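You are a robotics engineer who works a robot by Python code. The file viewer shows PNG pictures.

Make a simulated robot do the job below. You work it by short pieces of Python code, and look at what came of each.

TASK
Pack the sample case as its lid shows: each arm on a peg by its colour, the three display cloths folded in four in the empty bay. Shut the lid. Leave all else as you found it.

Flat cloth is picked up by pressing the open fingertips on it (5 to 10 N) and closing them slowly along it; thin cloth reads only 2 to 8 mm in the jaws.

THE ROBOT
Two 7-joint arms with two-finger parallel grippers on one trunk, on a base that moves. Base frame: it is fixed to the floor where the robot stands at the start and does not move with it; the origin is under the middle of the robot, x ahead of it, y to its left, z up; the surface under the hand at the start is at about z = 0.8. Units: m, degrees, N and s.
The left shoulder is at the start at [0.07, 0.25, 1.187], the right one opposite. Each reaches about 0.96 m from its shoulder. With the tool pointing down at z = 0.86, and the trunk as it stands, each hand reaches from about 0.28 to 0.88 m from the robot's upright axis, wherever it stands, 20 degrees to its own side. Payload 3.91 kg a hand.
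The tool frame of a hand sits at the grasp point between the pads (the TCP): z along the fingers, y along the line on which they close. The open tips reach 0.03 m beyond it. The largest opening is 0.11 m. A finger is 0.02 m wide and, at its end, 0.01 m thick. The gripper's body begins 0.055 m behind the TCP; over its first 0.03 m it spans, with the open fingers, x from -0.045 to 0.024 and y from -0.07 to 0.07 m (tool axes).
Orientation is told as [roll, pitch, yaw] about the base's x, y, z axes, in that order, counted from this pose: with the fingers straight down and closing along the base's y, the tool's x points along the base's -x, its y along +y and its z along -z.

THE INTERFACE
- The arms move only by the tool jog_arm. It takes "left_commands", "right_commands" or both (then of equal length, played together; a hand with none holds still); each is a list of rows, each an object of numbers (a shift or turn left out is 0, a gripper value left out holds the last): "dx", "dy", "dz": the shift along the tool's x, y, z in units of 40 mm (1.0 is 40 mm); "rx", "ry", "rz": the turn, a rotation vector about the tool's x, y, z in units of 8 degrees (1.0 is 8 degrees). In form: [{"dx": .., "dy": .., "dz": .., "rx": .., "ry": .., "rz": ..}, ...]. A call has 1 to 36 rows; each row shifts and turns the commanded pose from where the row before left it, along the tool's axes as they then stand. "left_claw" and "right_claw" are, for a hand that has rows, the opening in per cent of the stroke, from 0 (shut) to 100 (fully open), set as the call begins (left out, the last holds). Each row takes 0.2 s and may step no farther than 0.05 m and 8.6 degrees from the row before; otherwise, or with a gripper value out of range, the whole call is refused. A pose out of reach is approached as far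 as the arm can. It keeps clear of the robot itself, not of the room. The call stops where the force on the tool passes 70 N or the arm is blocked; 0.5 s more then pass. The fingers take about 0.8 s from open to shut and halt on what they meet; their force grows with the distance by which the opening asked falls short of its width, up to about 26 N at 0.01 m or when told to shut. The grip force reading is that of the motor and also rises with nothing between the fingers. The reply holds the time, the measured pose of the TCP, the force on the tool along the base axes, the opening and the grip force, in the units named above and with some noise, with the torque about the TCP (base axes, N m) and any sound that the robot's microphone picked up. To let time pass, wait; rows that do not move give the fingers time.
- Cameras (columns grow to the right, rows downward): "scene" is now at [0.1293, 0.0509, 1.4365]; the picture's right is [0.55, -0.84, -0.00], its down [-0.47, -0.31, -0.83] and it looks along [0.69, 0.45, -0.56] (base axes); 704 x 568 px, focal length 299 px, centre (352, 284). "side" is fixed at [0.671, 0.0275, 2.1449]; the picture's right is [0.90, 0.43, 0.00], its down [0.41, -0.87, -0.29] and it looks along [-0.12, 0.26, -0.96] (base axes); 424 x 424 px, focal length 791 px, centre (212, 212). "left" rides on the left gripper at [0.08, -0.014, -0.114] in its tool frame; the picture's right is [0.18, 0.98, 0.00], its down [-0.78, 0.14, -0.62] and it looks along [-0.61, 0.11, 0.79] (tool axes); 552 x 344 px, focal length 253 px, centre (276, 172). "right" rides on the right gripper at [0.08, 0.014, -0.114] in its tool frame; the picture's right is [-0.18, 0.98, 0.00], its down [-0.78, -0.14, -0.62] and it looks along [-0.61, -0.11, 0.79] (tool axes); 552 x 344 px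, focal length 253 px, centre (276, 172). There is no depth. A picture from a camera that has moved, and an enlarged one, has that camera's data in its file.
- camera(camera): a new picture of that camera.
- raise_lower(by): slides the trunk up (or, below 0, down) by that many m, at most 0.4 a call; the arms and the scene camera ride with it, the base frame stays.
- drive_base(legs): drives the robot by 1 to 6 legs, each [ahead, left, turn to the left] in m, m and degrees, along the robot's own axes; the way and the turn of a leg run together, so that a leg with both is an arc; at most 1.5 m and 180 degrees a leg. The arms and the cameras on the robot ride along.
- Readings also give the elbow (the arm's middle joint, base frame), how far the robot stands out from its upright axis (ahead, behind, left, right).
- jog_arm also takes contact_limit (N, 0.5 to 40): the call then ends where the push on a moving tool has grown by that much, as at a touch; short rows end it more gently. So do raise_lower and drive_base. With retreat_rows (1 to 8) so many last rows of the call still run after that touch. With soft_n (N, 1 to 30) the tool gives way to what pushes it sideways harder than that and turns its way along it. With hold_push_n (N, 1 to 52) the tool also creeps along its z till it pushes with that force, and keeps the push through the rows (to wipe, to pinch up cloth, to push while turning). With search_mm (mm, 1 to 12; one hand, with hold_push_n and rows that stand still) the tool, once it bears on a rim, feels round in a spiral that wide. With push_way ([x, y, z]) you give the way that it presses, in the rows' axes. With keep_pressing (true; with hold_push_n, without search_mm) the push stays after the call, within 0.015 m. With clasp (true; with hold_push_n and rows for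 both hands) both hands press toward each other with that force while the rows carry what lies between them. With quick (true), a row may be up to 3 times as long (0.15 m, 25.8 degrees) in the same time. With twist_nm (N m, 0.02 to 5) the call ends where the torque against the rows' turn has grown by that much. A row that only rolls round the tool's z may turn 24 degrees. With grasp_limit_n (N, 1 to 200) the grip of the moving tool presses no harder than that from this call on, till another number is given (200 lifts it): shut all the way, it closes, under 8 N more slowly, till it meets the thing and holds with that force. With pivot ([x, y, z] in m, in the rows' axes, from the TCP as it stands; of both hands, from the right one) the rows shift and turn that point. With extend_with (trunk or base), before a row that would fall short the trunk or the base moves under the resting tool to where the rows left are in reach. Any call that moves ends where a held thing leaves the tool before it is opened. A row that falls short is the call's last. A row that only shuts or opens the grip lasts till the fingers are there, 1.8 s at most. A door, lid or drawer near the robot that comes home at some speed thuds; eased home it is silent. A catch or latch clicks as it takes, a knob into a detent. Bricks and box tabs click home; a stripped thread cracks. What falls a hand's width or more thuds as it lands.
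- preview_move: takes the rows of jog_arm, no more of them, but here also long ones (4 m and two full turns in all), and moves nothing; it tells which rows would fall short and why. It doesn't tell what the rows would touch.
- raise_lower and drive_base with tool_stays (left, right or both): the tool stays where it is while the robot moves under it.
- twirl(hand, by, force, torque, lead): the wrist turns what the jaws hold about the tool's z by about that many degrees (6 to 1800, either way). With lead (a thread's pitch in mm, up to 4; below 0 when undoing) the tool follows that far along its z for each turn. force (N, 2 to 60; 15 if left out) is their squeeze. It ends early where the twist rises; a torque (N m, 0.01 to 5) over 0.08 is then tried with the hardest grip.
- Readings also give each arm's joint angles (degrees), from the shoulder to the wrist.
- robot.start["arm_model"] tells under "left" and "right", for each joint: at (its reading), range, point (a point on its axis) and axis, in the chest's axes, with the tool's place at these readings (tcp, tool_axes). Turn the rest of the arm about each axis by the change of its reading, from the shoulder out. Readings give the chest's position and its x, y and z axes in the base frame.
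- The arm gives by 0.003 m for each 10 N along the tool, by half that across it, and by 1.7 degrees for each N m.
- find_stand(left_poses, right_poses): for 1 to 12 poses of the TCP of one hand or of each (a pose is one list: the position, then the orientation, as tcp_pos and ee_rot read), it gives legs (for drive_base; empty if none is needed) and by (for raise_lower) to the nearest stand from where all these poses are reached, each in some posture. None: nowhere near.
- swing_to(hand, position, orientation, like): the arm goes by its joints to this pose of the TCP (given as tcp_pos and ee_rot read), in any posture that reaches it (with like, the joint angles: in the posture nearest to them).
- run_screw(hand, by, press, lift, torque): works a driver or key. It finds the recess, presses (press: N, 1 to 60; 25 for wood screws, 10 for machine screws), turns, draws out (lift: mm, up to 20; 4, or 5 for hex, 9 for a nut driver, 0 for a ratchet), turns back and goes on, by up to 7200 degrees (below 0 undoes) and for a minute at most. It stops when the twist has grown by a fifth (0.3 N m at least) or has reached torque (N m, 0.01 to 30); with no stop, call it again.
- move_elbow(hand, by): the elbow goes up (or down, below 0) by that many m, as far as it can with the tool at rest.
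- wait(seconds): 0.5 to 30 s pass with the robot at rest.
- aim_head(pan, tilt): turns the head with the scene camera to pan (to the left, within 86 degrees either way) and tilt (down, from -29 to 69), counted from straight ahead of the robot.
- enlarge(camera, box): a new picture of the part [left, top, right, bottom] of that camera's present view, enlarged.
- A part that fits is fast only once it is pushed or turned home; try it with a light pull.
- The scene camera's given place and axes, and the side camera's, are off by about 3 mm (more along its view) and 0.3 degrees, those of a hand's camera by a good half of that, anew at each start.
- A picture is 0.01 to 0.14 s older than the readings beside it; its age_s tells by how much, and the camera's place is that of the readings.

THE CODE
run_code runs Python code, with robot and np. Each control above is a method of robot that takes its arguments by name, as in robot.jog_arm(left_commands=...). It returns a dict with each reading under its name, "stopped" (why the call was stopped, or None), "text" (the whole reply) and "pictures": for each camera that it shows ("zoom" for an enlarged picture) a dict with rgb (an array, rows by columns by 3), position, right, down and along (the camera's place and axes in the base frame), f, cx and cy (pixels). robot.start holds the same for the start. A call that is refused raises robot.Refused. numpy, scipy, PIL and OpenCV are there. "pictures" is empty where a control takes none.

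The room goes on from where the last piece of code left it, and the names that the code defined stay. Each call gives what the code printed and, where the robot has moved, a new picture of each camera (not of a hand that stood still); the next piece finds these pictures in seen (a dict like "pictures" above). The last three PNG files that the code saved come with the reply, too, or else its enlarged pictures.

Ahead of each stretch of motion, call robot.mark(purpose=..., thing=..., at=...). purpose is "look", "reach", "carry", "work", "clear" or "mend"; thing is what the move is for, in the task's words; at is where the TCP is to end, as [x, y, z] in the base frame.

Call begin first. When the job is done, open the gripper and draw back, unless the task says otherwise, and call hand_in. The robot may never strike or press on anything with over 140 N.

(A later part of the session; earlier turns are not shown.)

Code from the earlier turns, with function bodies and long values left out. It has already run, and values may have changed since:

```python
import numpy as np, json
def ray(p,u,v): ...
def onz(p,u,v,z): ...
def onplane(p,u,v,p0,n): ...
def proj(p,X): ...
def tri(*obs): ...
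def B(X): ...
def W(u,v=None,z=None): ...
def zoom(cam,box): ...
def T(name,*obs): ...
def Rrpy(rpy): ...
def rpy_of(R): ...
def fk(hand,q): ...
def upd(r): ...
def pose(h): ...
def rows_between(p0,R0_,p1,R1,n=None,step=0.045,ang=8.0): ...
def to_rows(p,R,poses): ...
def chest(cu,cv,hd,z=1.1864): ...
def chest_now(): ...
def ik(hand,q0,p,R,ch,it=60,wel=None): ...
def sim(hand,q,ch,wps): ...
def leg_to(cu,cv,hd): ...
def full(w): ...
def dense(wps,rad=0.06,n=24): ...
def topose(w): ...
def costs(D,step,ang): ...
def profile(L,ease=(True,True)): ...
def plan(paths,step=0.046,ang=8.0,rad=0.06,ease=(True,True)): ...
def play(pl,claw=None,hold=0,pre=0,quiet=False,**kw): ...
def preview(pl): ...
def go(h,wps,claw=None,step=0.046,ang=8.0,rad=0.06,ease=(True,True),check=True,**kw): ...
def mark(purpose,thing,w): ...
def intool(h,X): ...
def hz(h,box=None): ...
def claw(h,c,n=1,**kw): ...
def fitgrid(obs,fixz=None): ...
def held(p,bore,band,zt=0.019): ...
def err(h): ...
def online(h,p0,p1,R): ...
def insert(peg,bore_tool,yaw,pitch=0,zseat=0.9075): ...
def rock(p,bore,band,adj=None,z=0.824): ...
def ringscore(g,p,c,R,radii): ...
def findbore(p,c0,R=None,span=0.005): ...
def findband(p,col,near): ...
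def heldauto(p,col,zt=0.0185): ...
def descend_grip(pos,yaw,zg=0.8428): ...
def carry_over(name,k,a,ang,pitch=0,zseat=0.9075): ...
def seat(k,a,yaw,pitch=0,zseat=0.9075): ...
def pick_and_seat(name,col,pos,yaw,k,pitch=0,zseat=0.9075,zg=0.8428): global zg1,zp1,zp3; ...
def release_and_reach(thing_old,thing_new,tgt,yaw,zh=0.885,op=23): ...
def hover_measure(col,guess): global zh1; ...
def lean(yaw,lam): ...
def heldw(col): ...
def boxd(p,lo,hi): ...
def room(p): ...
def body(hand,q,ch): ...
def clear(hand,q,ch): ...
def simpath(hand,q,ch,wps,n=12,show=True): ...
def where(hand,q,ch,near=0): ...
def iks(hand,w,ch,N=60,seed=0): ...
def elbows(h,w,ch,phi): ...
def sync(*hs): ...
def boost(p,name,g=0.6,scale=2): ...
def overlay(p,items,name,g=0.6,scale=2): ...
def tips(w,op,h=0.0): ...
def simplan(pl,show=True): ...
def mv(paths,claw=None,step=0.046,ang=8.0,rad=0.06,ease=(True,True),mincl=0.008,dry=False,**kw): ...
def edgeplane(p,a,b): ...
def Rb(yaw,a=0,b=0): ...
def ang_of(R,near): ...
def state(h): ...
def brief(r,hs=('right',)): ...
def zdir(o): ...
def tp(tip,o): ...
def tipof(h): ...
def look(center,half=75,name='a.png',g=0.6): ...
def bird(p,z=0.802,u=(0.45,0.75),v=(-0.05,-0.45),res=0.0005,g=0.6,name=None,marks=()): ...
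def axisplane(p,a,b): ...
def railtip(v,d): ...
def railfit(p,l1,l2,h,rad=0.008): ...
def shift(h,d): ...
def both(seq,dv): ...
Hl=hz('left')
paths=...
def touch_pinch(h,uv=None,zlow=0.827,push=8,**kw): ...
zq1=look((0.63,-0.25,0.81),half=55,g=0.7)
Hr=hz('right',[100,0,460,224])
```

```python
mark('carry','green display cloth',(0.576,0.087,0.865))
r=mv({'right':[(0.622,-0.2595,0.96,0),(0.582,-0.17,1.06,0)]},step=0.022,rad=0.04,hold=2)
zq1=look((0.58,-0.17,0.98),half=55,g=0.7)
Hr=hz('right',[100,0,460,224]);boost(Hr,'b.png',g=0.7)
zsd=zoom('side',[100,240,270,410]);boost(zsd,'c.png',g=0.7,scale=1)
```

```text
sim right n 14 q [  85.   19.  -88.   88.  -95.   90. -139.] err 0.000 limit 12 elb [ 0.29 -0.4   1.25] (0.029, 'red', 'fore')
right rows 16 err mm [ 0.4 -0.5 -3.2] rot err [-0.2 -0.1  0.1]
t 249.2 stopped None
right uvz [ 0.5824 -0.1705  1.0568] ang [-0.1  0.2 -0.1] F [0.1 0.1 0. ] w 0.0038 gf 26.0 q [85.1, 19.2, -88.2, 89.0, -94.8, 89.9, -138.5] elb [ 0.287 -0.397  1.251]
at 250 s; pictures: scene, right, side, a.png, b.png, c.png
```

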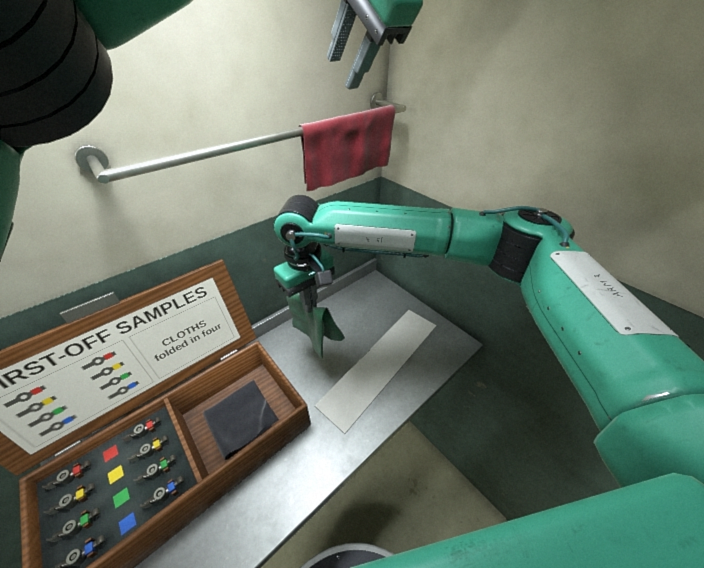

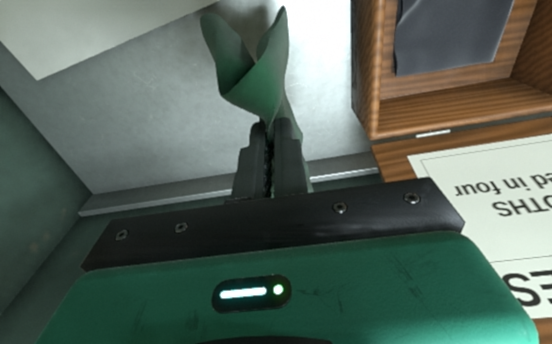

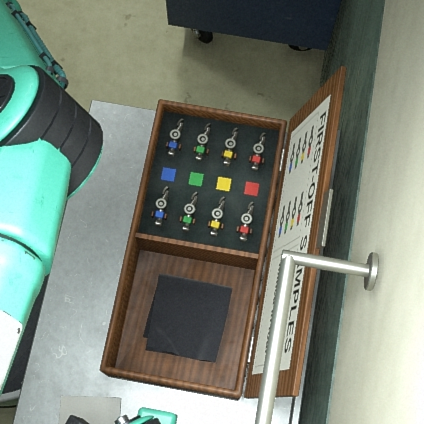

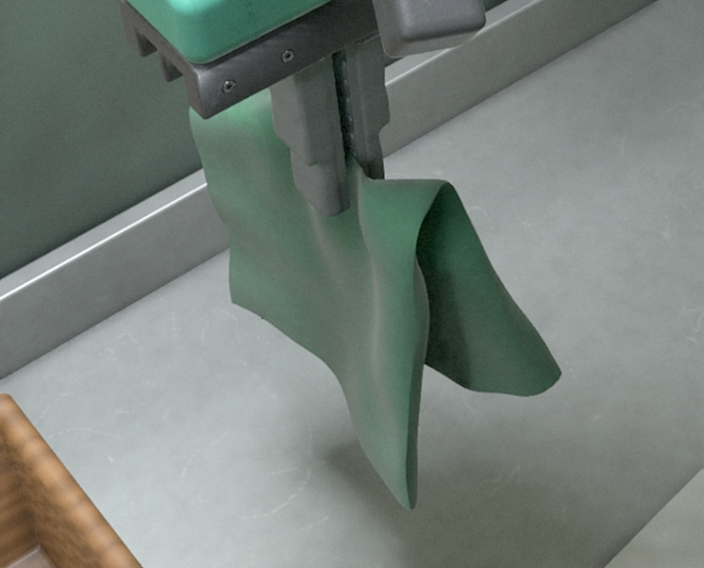

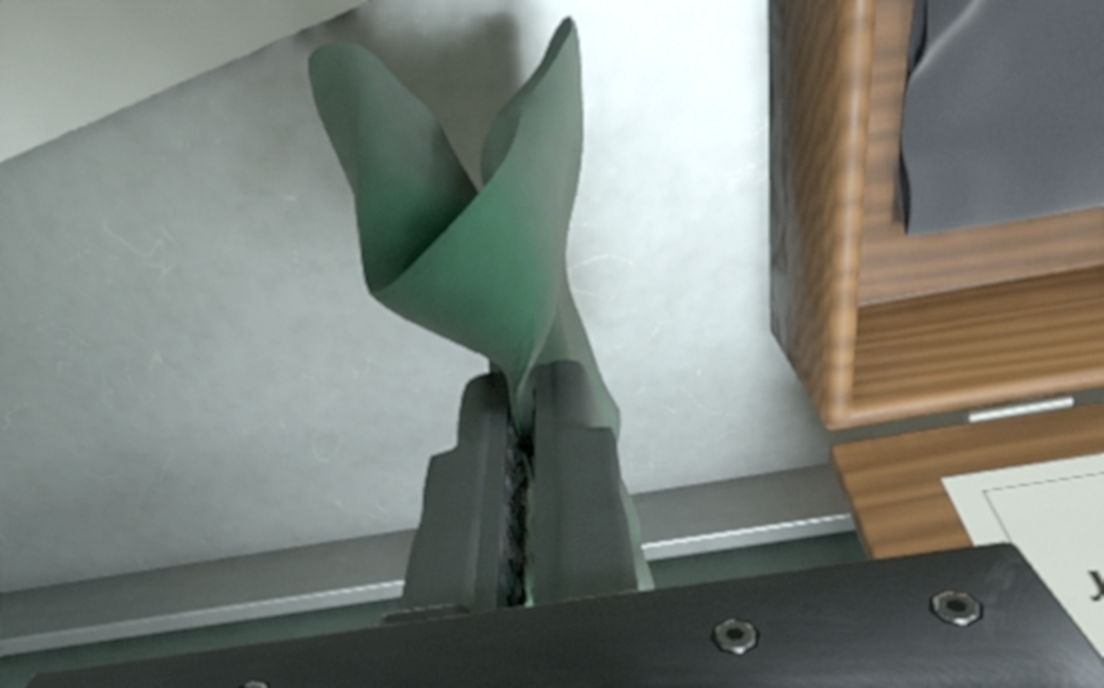

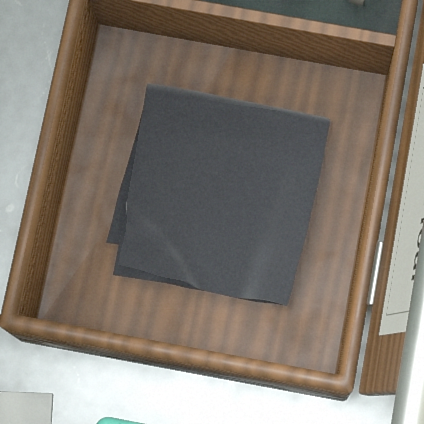

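```python
sync('right')
paths={'right':[tp((0.578,-0.11,1.04),(0,0,0)),tp((0.574,-0.006,1.04),(0,0,0)),tp((0.574,-0.012,0.921),(0,-3,0)),tp((0.574,0.034,0.902),(0,-9,0)),tp((0.574,0.094,0.837),(0,-12,0))]}
r=mv(paths,step=0.022,rad=0.025,hold=1,mincl=0.005)
zq1=look((0.575,0.05,0.83),half=80,g=0.7)
Hr=hz('right');boost(Hr,'b.png',g=0.6)
zsd=zoom('side',[100,240,270,410]);boost(zsd,'c.png',g=0.7)
```

```text
sim right n 21 q [  71.  -18. -105.   66. -109.   85. -119.] err 0.000 limit 5 elb [ 0.38 -0.16  1.15] (0.012, 'case', 'body')
right rows 22 err mm [-0.8 -0.6 -0.2] rot err [-0.2  0.4 -0.2]
t 254.6 stopped None
right uvz [0.5732 0.0996 0.8661] ang [  0.1 -11.8   0.4] F [ 0.  -0.2  0.4] w 0.0038 gf 25.8 q [70.8, -17.6, -105.2, 67.3, -109.5, 85.5, -118.3] elb [ 0.38  -0.161  1.155]
at 255 s; pictures: scene, right, side, a.png, b.png, c.png
```

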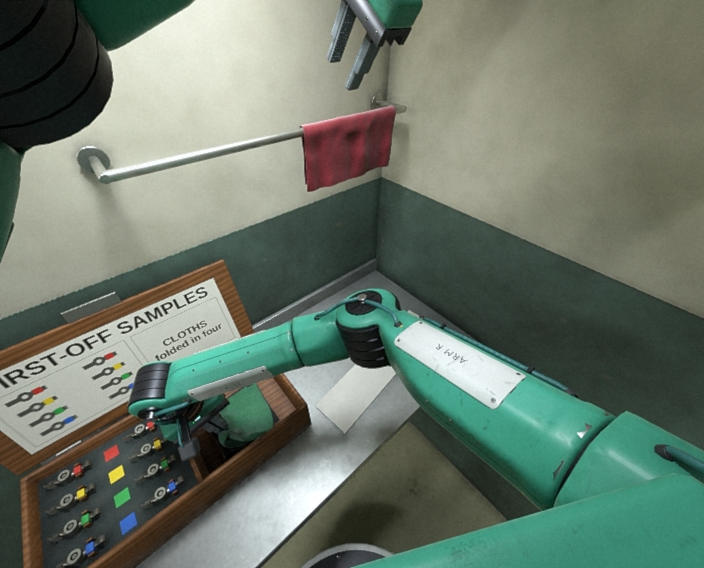

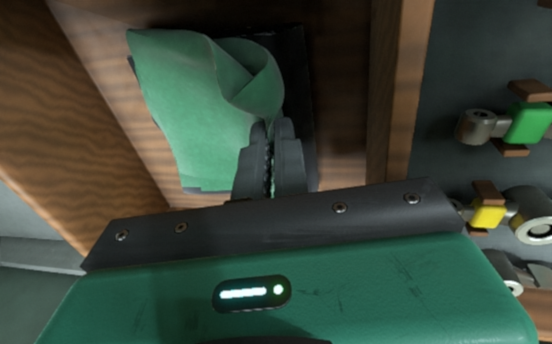

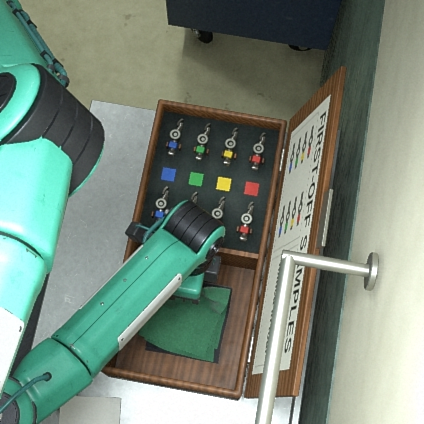

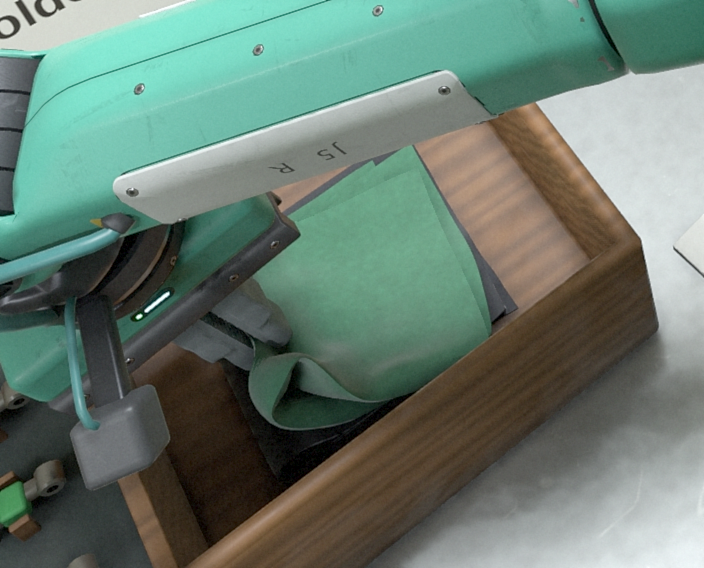

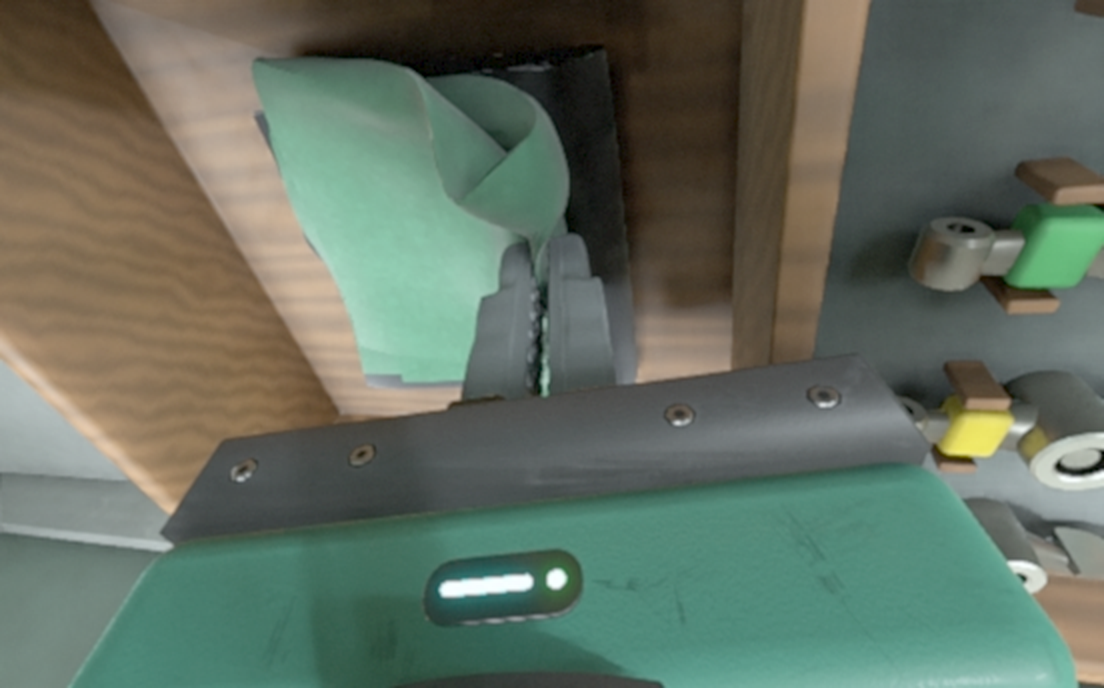

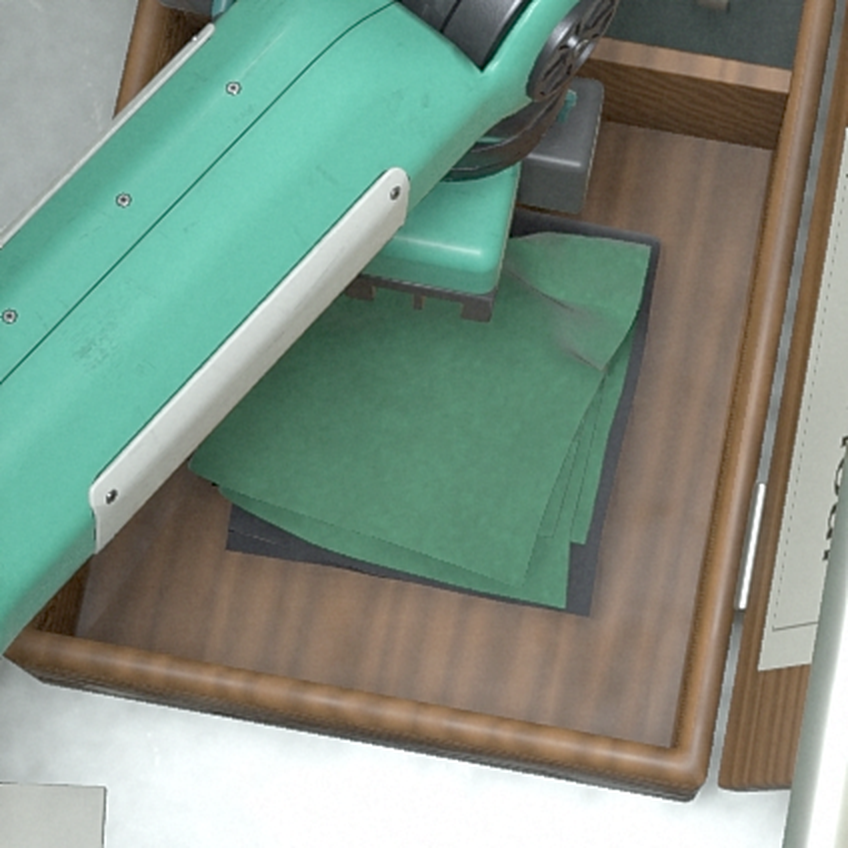

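```python
sync('right')
mark('clear','green display cloth',(0.57,0.10,0.95))
r=robot.jog_arm(right_commands=[{'dx':0.}]*2,right_claw=15);upd(r)
Hr0=hz('right');boost(Hr0,'a.png',g=0.6,scale=1)
r=mv({'right':[tp((0.566,0.129,0.841),(0,-5,0)),tp((0.566,0.126,0.905),(0,0,0))]},step=0.018,rad=0.012,mincl=0.005,hold=1)
zq1=look((0.575,0.05,0.83),half=80,g=0.7,name='b.png')
Hr=hz('right');boost(Hr,'c.png',g=0.6)
```

```text
sim right n 7 q [  73.  -14.  -97.   76. -105.   84. -117.] err 0.000 limit 5 elb [ 0.38 -0.19  1.17] (0.015, 'case', 'body')
right rows 8 err mm [-0.7  1.1  0. ] rot err [ 0.4 -0.  -0.1]
t 257.1 stopped None
right uvz [0.5653 0.1271 0.935 ] ang [ 0.1 -0.4 -0. ] F [ 0.1 -0.   0. ] w 0.0167 gf 0.1 q [74.0, -13.8, -97.3, 76.6, -104.9, 83.6, -116.2] elb [ 0.381 -0.19   1.175]
at 257 s; pictures: scene, right, side, a.png, b.png, c.png
```

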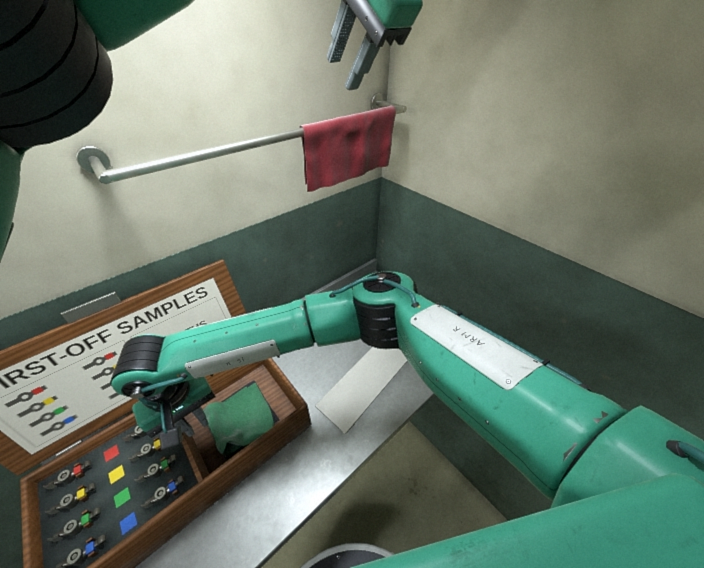

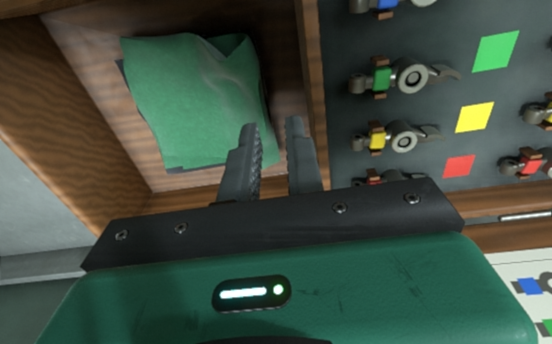

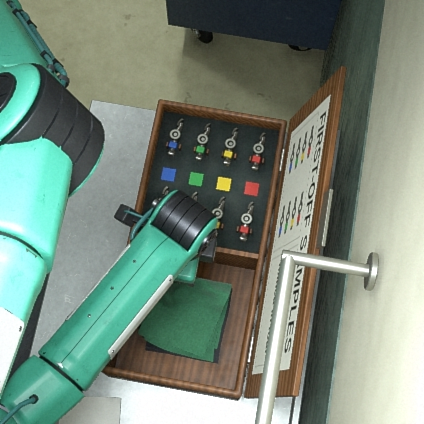

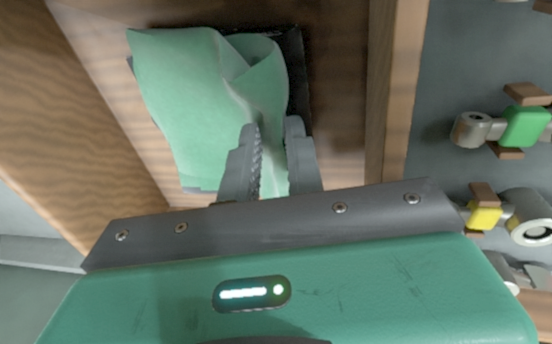

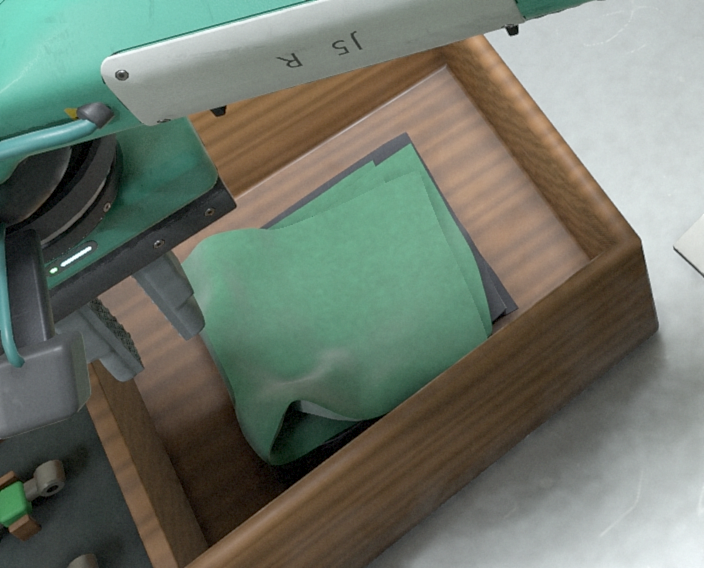

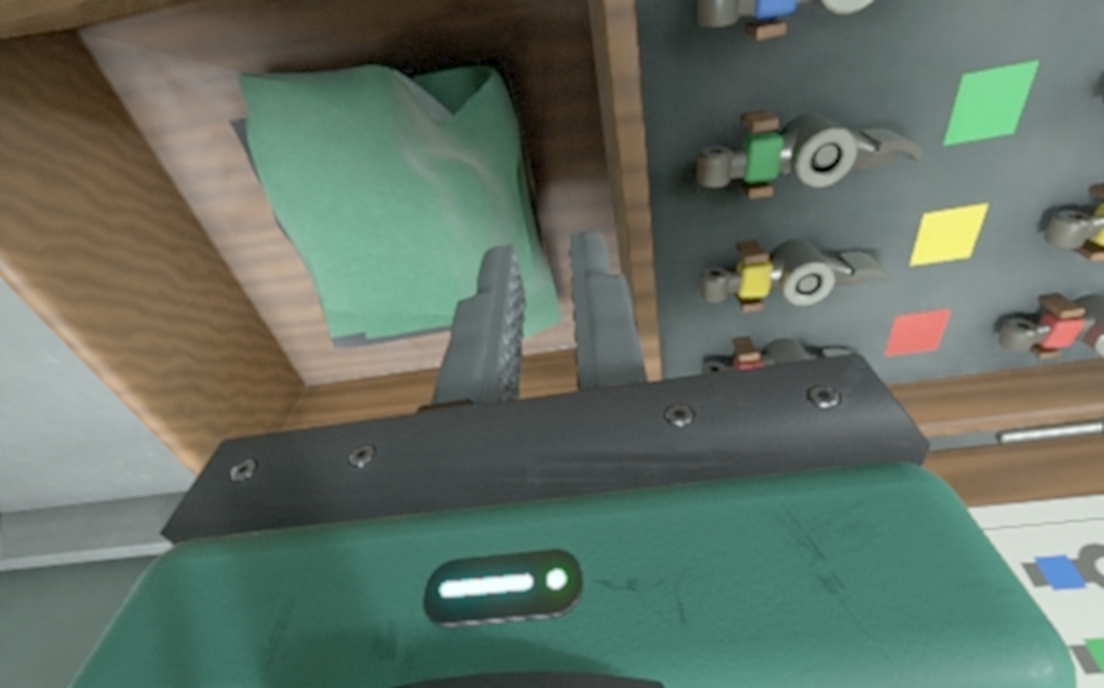

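```python
T('peak',(zq1,292,401),(Hr,227,57))
T('front spine corner',(zq1,272,463),(Hr,245,34))
T('grey front spine corner',(Hr0,301,25),(zsd,147,85)) 
T('green back-right',(zq1,411,143),(Hr,166,168))
T('floor BR',(zq1,447,65),(Hr,152,193))
za1=hz('right',[150,10,290,110]);boost(za1,'a.png',g=0.6)
za2=look((0.53,0.08,0.83),half=35,g=0.6,name='b.png')
```

```text
peak [0.485  0.2279 0.8509] [0.5269 0.0973 0.8509] [0.0019 0.0019]
front spine corner [0.4686 0.2415 0.8398] [0.5145 0.1147 0.8398] [0.0008 0.0008]
grey front spine corner [0.4681 0.2449 0.8254] [0.5149 0.1181 0.8254] [0.0001 0.0001]
green back-right [0.6192 0.1482 0.8172] [ 0.6365 -0.0138  0.8172] [0.0006 0.0006]
floor BR [0.6699 0.1172 0.8072] [ 0.6777 -0.0566  0.8072] [0.0001 0.0001]
at 257 s; pictures: a.png, b.png
```

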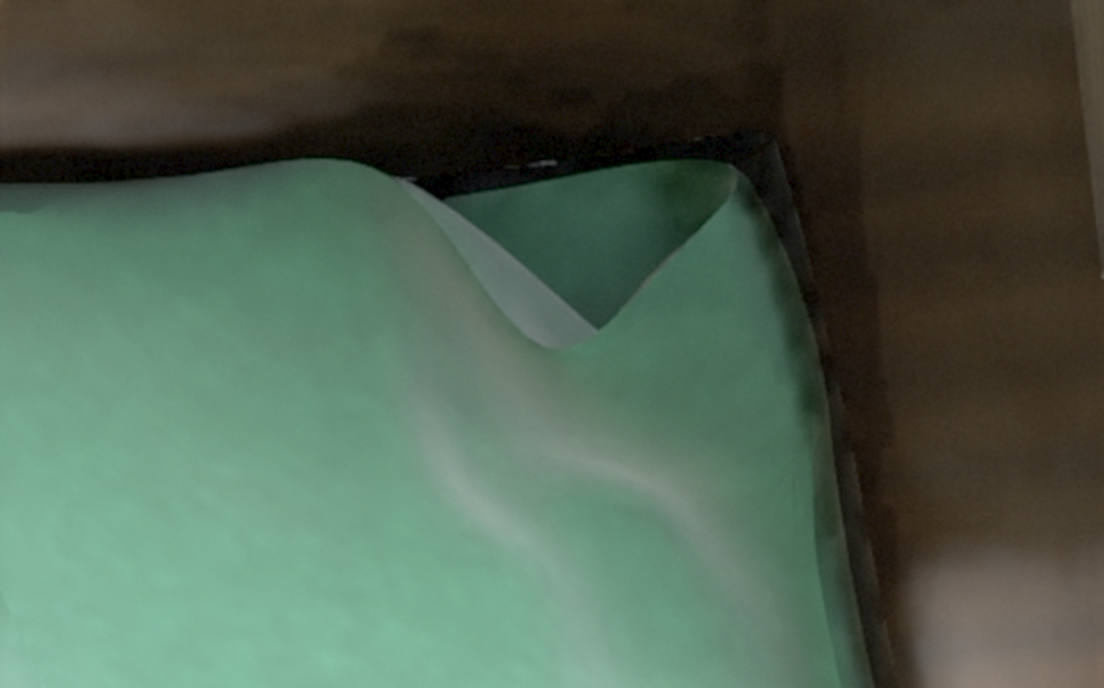

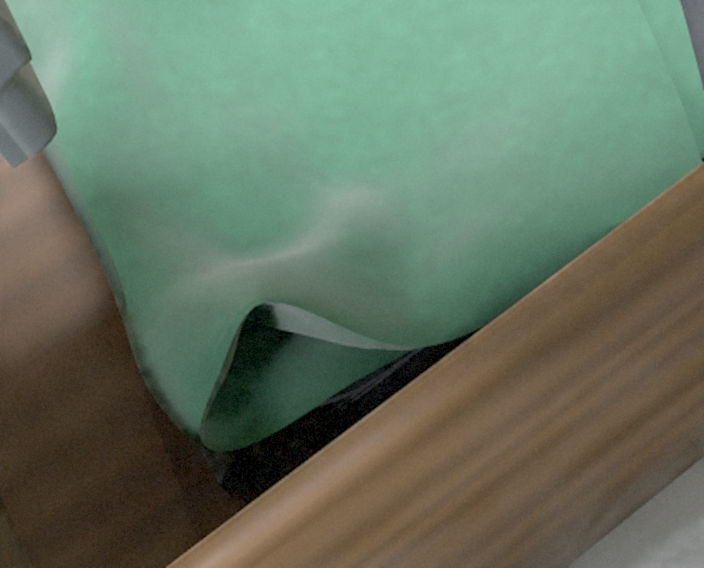

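```python
sync('right')
mark('work','green display cloth',(0.524,0.128,0.861))
r=mv({'right':[tp((0.535,0.045,0.885),(0,0,0)),tp((0.531,0.04,0.831),(0,0,0)),tp((0.523,0.130,0.829),(0,0,0)),tp((0.526,0.126,0.905),(0,0,0))]},claw={'right':8},step=0.02,rad=0.015,mincl=0.005,hold=1)
zq1=look((0.575,0.05,0.83),half=80,g=0.7,name='b.png')
Hr=hz('right');boost(Hr,'c.png',g=0.6)
```

```text
sim right n 17 q [  73.  -11.  -98.   84. -106.   84. -111.] err 0.000 limit 10 elb [ 0.38 -0.21  1.17] (0.017, 'case', 'body')
right rows 18 err mm [-0.3 -0.2 -0.7] rot err [-0.  -0.2 -0.1]
t 260.9 stopped None
right uvz [0.5257 0.1258 0.9343] ang [ 0.1  0.  -0.2] F [ 0.2 -0.1  0. ] w 0.0095 gf 0.1 q [72.9, -10.6, -97.3, 85.5, -106.9, 84.8, -110.4] elb [ 0.375 -0.21   1.165]
at 261 s; pictures: scene, right, side, b.png, c.png
```

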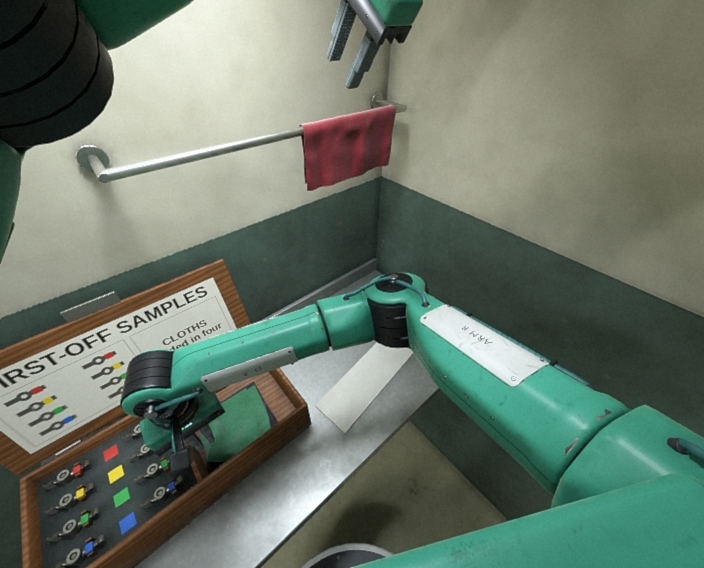

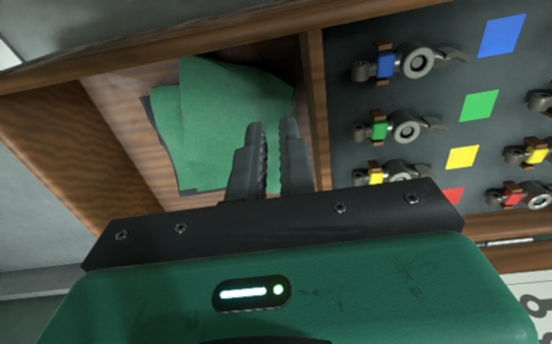

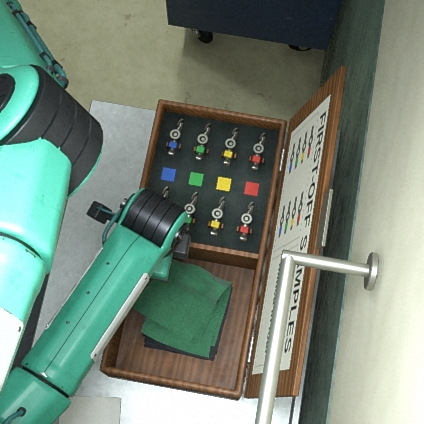

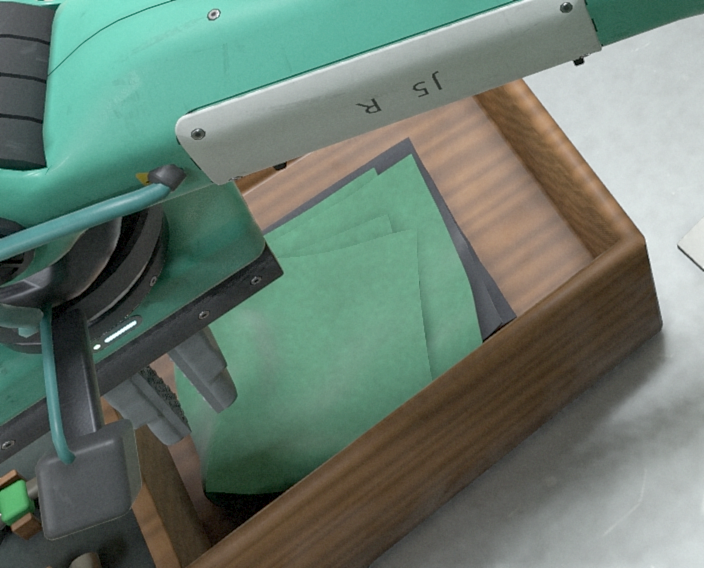

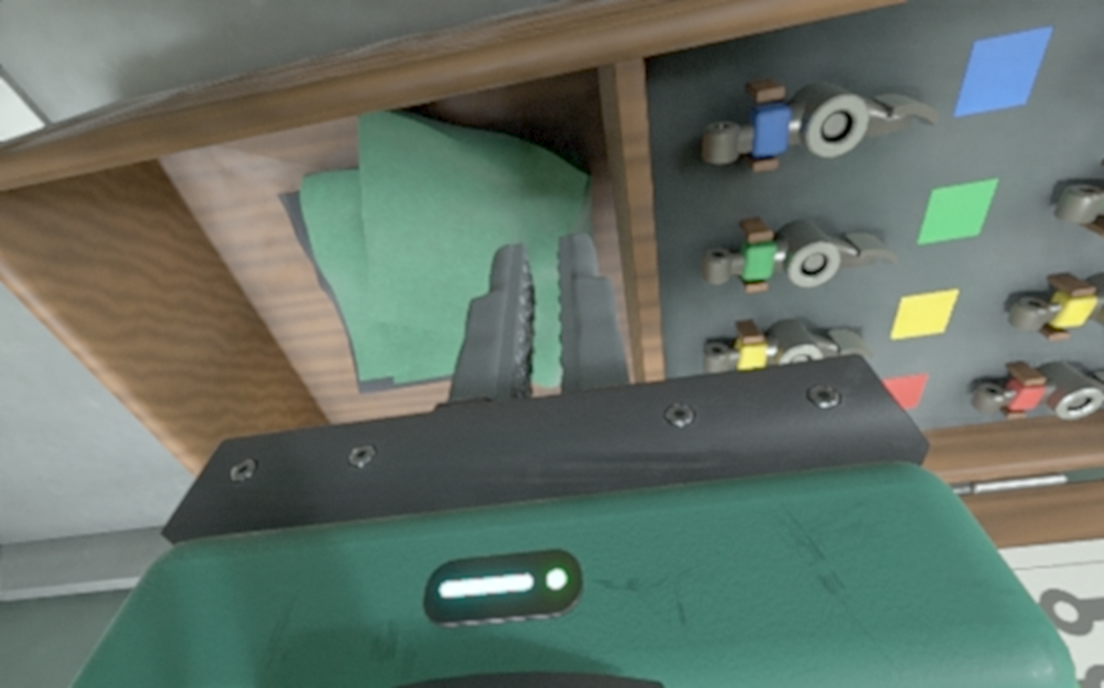

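```python
zsd=zoom('side',[110,240,260,390]);boost(zsd,'a.png',g=0.7)
za1=hz('right',[130,40,330,200])
def birdbay(p,name,z=0.822,g=0.7,marks=()): return bird(p,z=z,u=(0.46,0.69),v=(0.17,-0.07),res=0.0003,g=g,name=name,marks=marks)
birdbay(za1,'b.png');birdbay(zq1,'c.png')
```

```text
at 261 s; pictures: a.png, b.png, c.png
```

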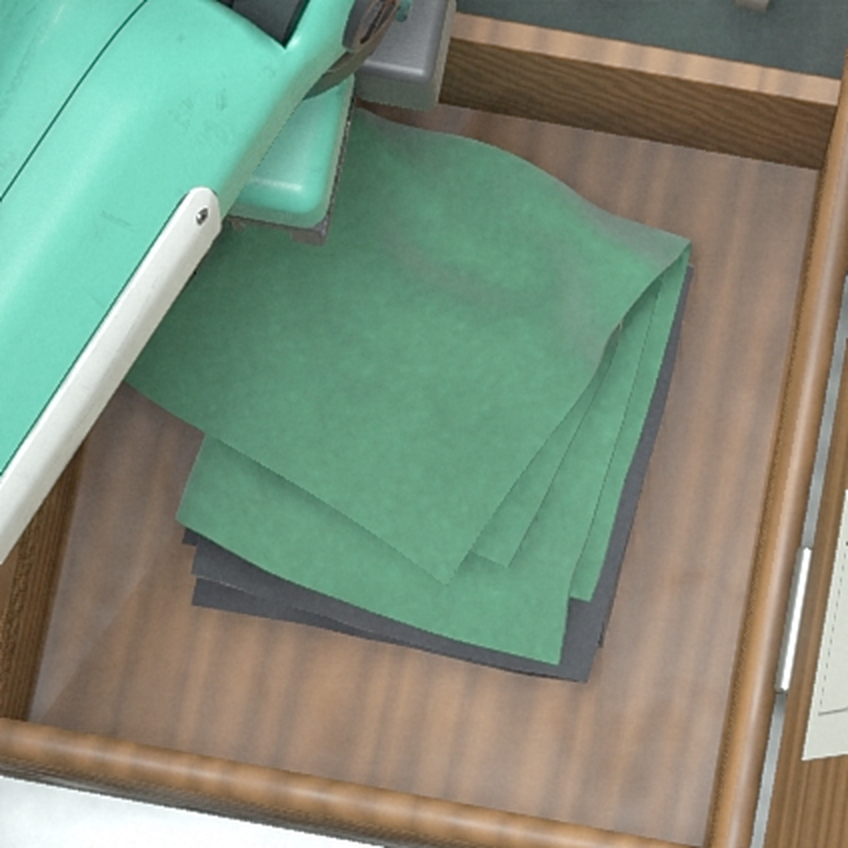

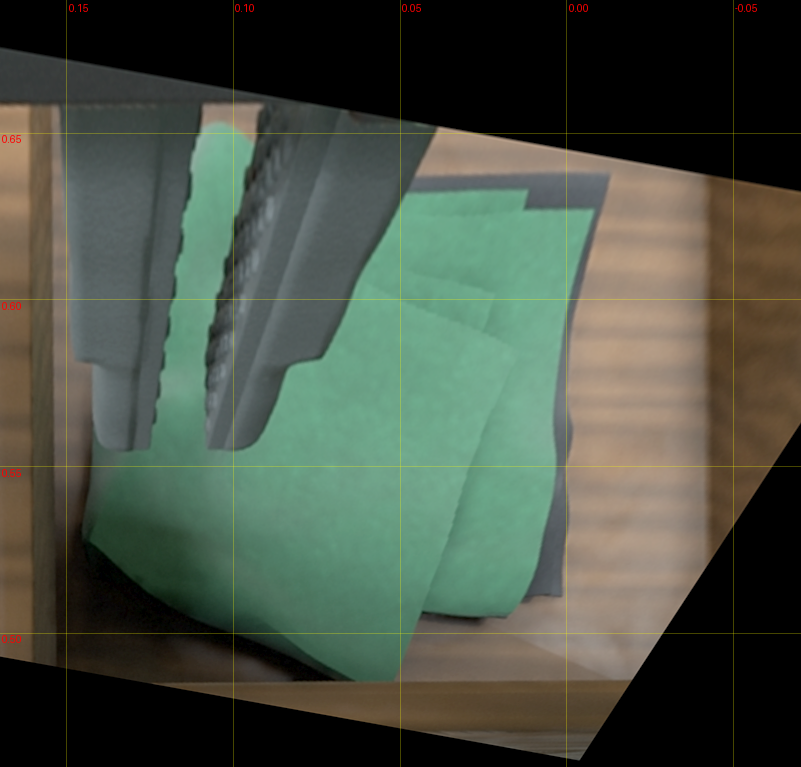

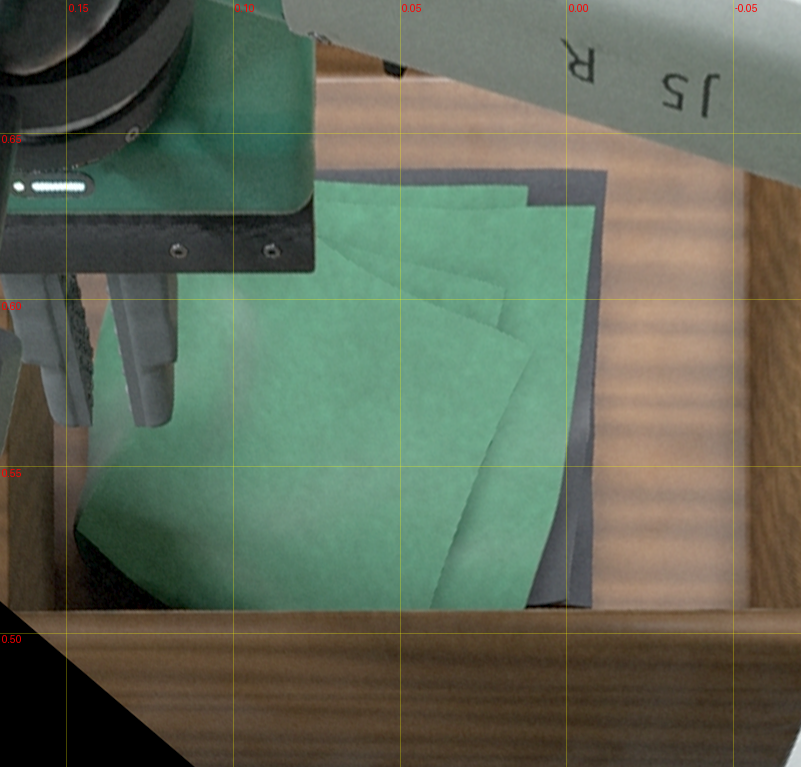

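```python
sync('right')
mark('mend','green display cloth',(0.5416,0.0345,0.85))
r=mv({'right':[tp((0.524,0.068,0.88),(-15,0,0)),tp((0.524,0.068,0.836),(-17,0,0))]},claw={'right':20},step=0.025,rad=0.02,mincl=0.005,hold=3)
F0=np.array(r['right_wrist_force'])
r=mv({'right':[tp((0.524,0.068,0.815),(-17,0,0))]},step=0.0015,ease=(False,False),contact_limit=0.8,mincl=0.0)
r=robot.wait(seconds=0.5);brief(r);print('tip',tipof('right'),'dF',np.array(r['right_wrist_force'])-F0)
zsd=zoom('side',[110,240,260,390]);boost(zsd,'a.png',g=0.7)
za1=hz('right');boost(za1,'b.png',g=0.6)
```

```text
sim right n 6 q [  68.   -4. -100.   85. -112.   80.  -99.] err 0.000 limit 13 elb [ 0.35 -0.25  1.13] (0.023, 'case', 'body')
right rows 9 err mm [-0.4 -0.1  0.3] rot err [-0.3  0.  -0.2]
t 262.8 stopped None
right uvz [0.5236 0.0679 0.8663] ang [-16.8   0.3  -0.1] F [0.  0.1 0.3] w 0.0224 gf 0.1 q [68.0, -3.5, -100.4, 85.7, -111.8, 79.8, -98.3] elb [ 0.348 -0.251  1.129]
sim right n 15 q [  66.   -4. -102.   83. -113.   78. -100.] err 0.000 limit 19 elb [ 0.35 -0.25  1.12] (0.002, 'case', 'body')
right rows 15 err mm [-0.4 -0.1 18.2] rot err [-0.3  0.  -0.2]
t 264.0 stopped stopped in row 4 (right hand): the force on the tool changed by as much as was asked; the commanded pose now lies on the row's line, as far along as the tool got
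right uvz [0.5236 0.0679 0.8632] ang [-16.8   0.3  -0.1] F [ 0.2 -0.1  0.3] w 0.0224 gf 0.0 q [67.8, -3.6, -100.6, 85.4, -111.9, 79.5, -98.5] elb [ 0.348 -0.25   1.128]
t 264.5 stopped None
right uvz [0.5236 0.0677 0.8632] ang [-16.8   0.3  -0.1] F [ 0.3 -0.1  0.4] w 0.0224 gf 0.1 q [67.8, -3.6, -100.6, 85.4, -111.9, 79.5, -98.5] elb [ 0.348 -0.252  1.128]
tip [0.5237 0.0679 0.8332] dF [ 0.3 -0.1  0.1]
at 265 s; pictures: scene, right, side, a.png, b.png
```

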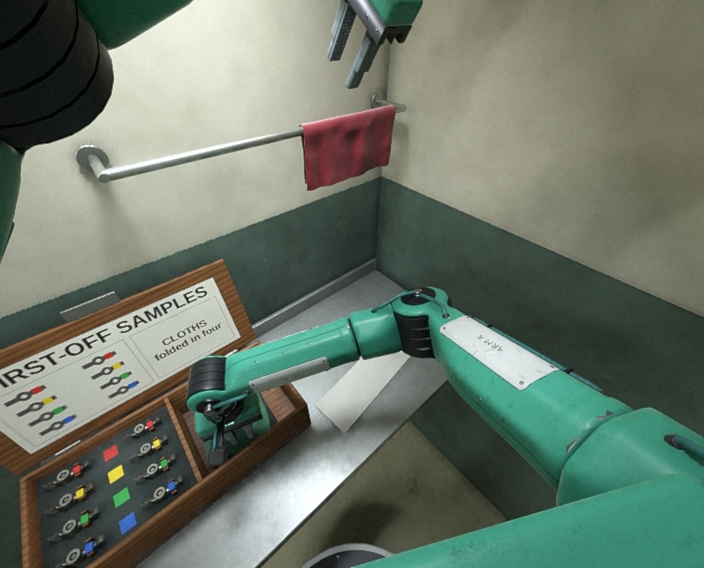

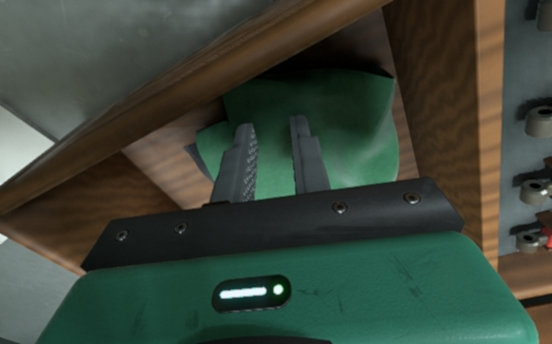

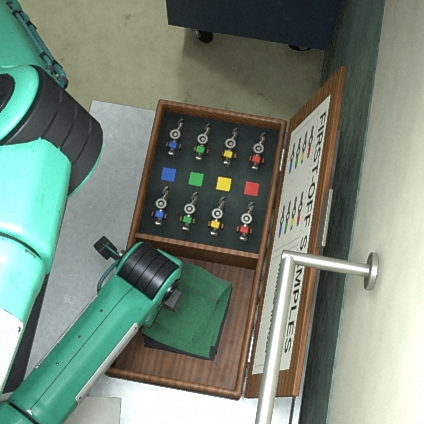

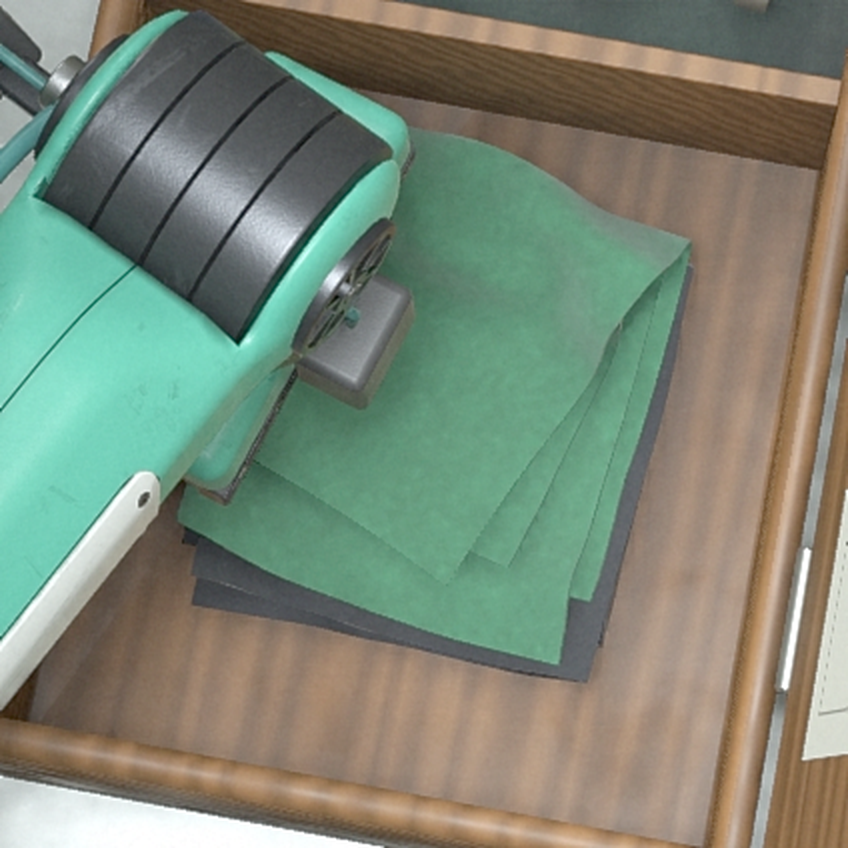

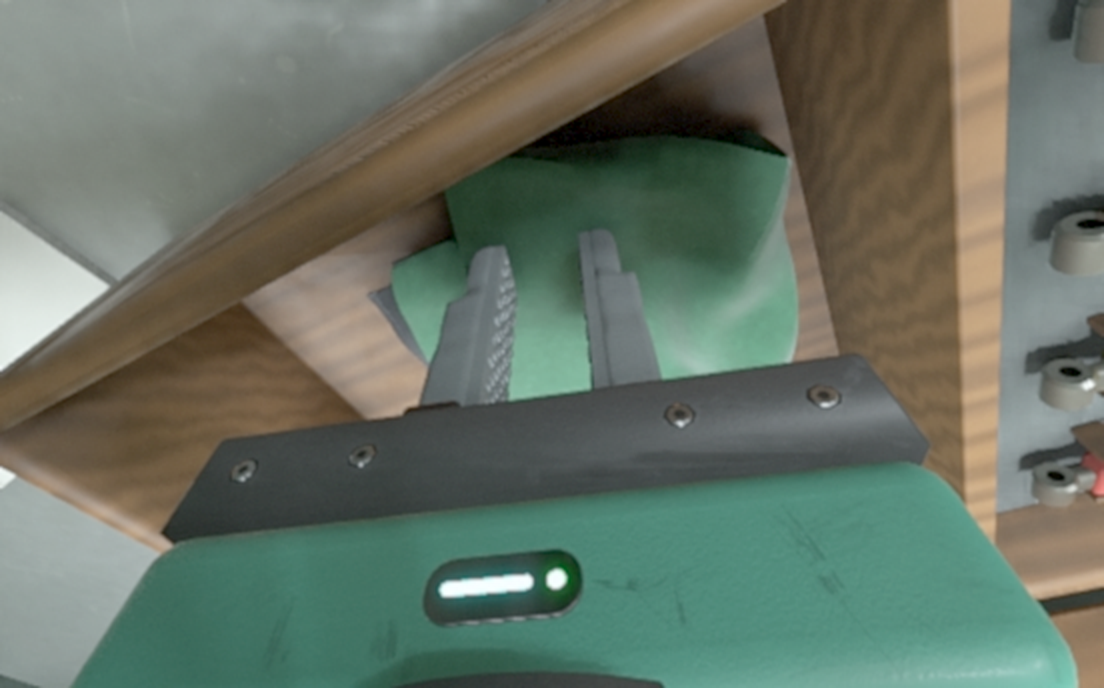

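```python
sync('right')
r=mv({'right':[tp((0.524,0.068,0.827),(-17,0,0))]},step=0.003,ease=(False,False),mincl=0.0,hold=3);print('dF',np.array(r['right_wrist_force'])-F0)
r=mv({'right':[tp((0.5287,0.0565,0.827),(-11.3,0,0))]},step=0.004,ang=3,ease=(False,False),mincl=0.0,hold=2);print('dF',np.array(r['right_wrist_force'])-F0)
zsd2=zoom('side',[110,240,260,390]);boost(zsd2,'a.png',g=0.7)
za1=hz('right');boost(za1,'b.png',g=0.6)
```

```text
sim right n 3 q [  67.   -4. -101.   84. -112.   79.  -99.] err 0.000 limit 19 elb [ 0.35 -0.25  1.12] (0.014, 'case', 'body')
right rows 6 err mm [0.1 0.4 0. ] rot err [0.1 0.2 0.3]
t 265.8 stopped None
right uvz [0.5241 0.0684 0.857 ] ang [-17.3  -0.    0.2] F [0.3 0.  0.3] w 0.0224 gf 0.1 q [67.4, -4.1, -101.0, 84.4, -112.0, 79.4, -98.3] elb [ 0.348 -0.247  1.125]
dF [0.3 0.  0. ]
sim right n 4 q [  68.   -3. -101.   84. -111.   78. -106.] err 0.000 limit 19 elb [ 0.35 -0.26  1.13] (0.014, 'case', 'body')
right rows 6 err mm [0.8 0.6 0.3] rot err [0.1 0.2 0.3]
t 267.2 stopped None
right uvz [0.5295 0.0571 0.8573] ang [-11.6  -0.1   0.2] F [0.1 0.1 0.4] w 0.0224 gf 0.2 q [68.3, -3.1, -101.4, 84.2, -111.1, 78.6, -105.1] elb [ 0.348 -0.254  1.131]
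dF [0.1 0.  0.1]
at 267 s; pictures: scene, right, side, a.png, b.png
```

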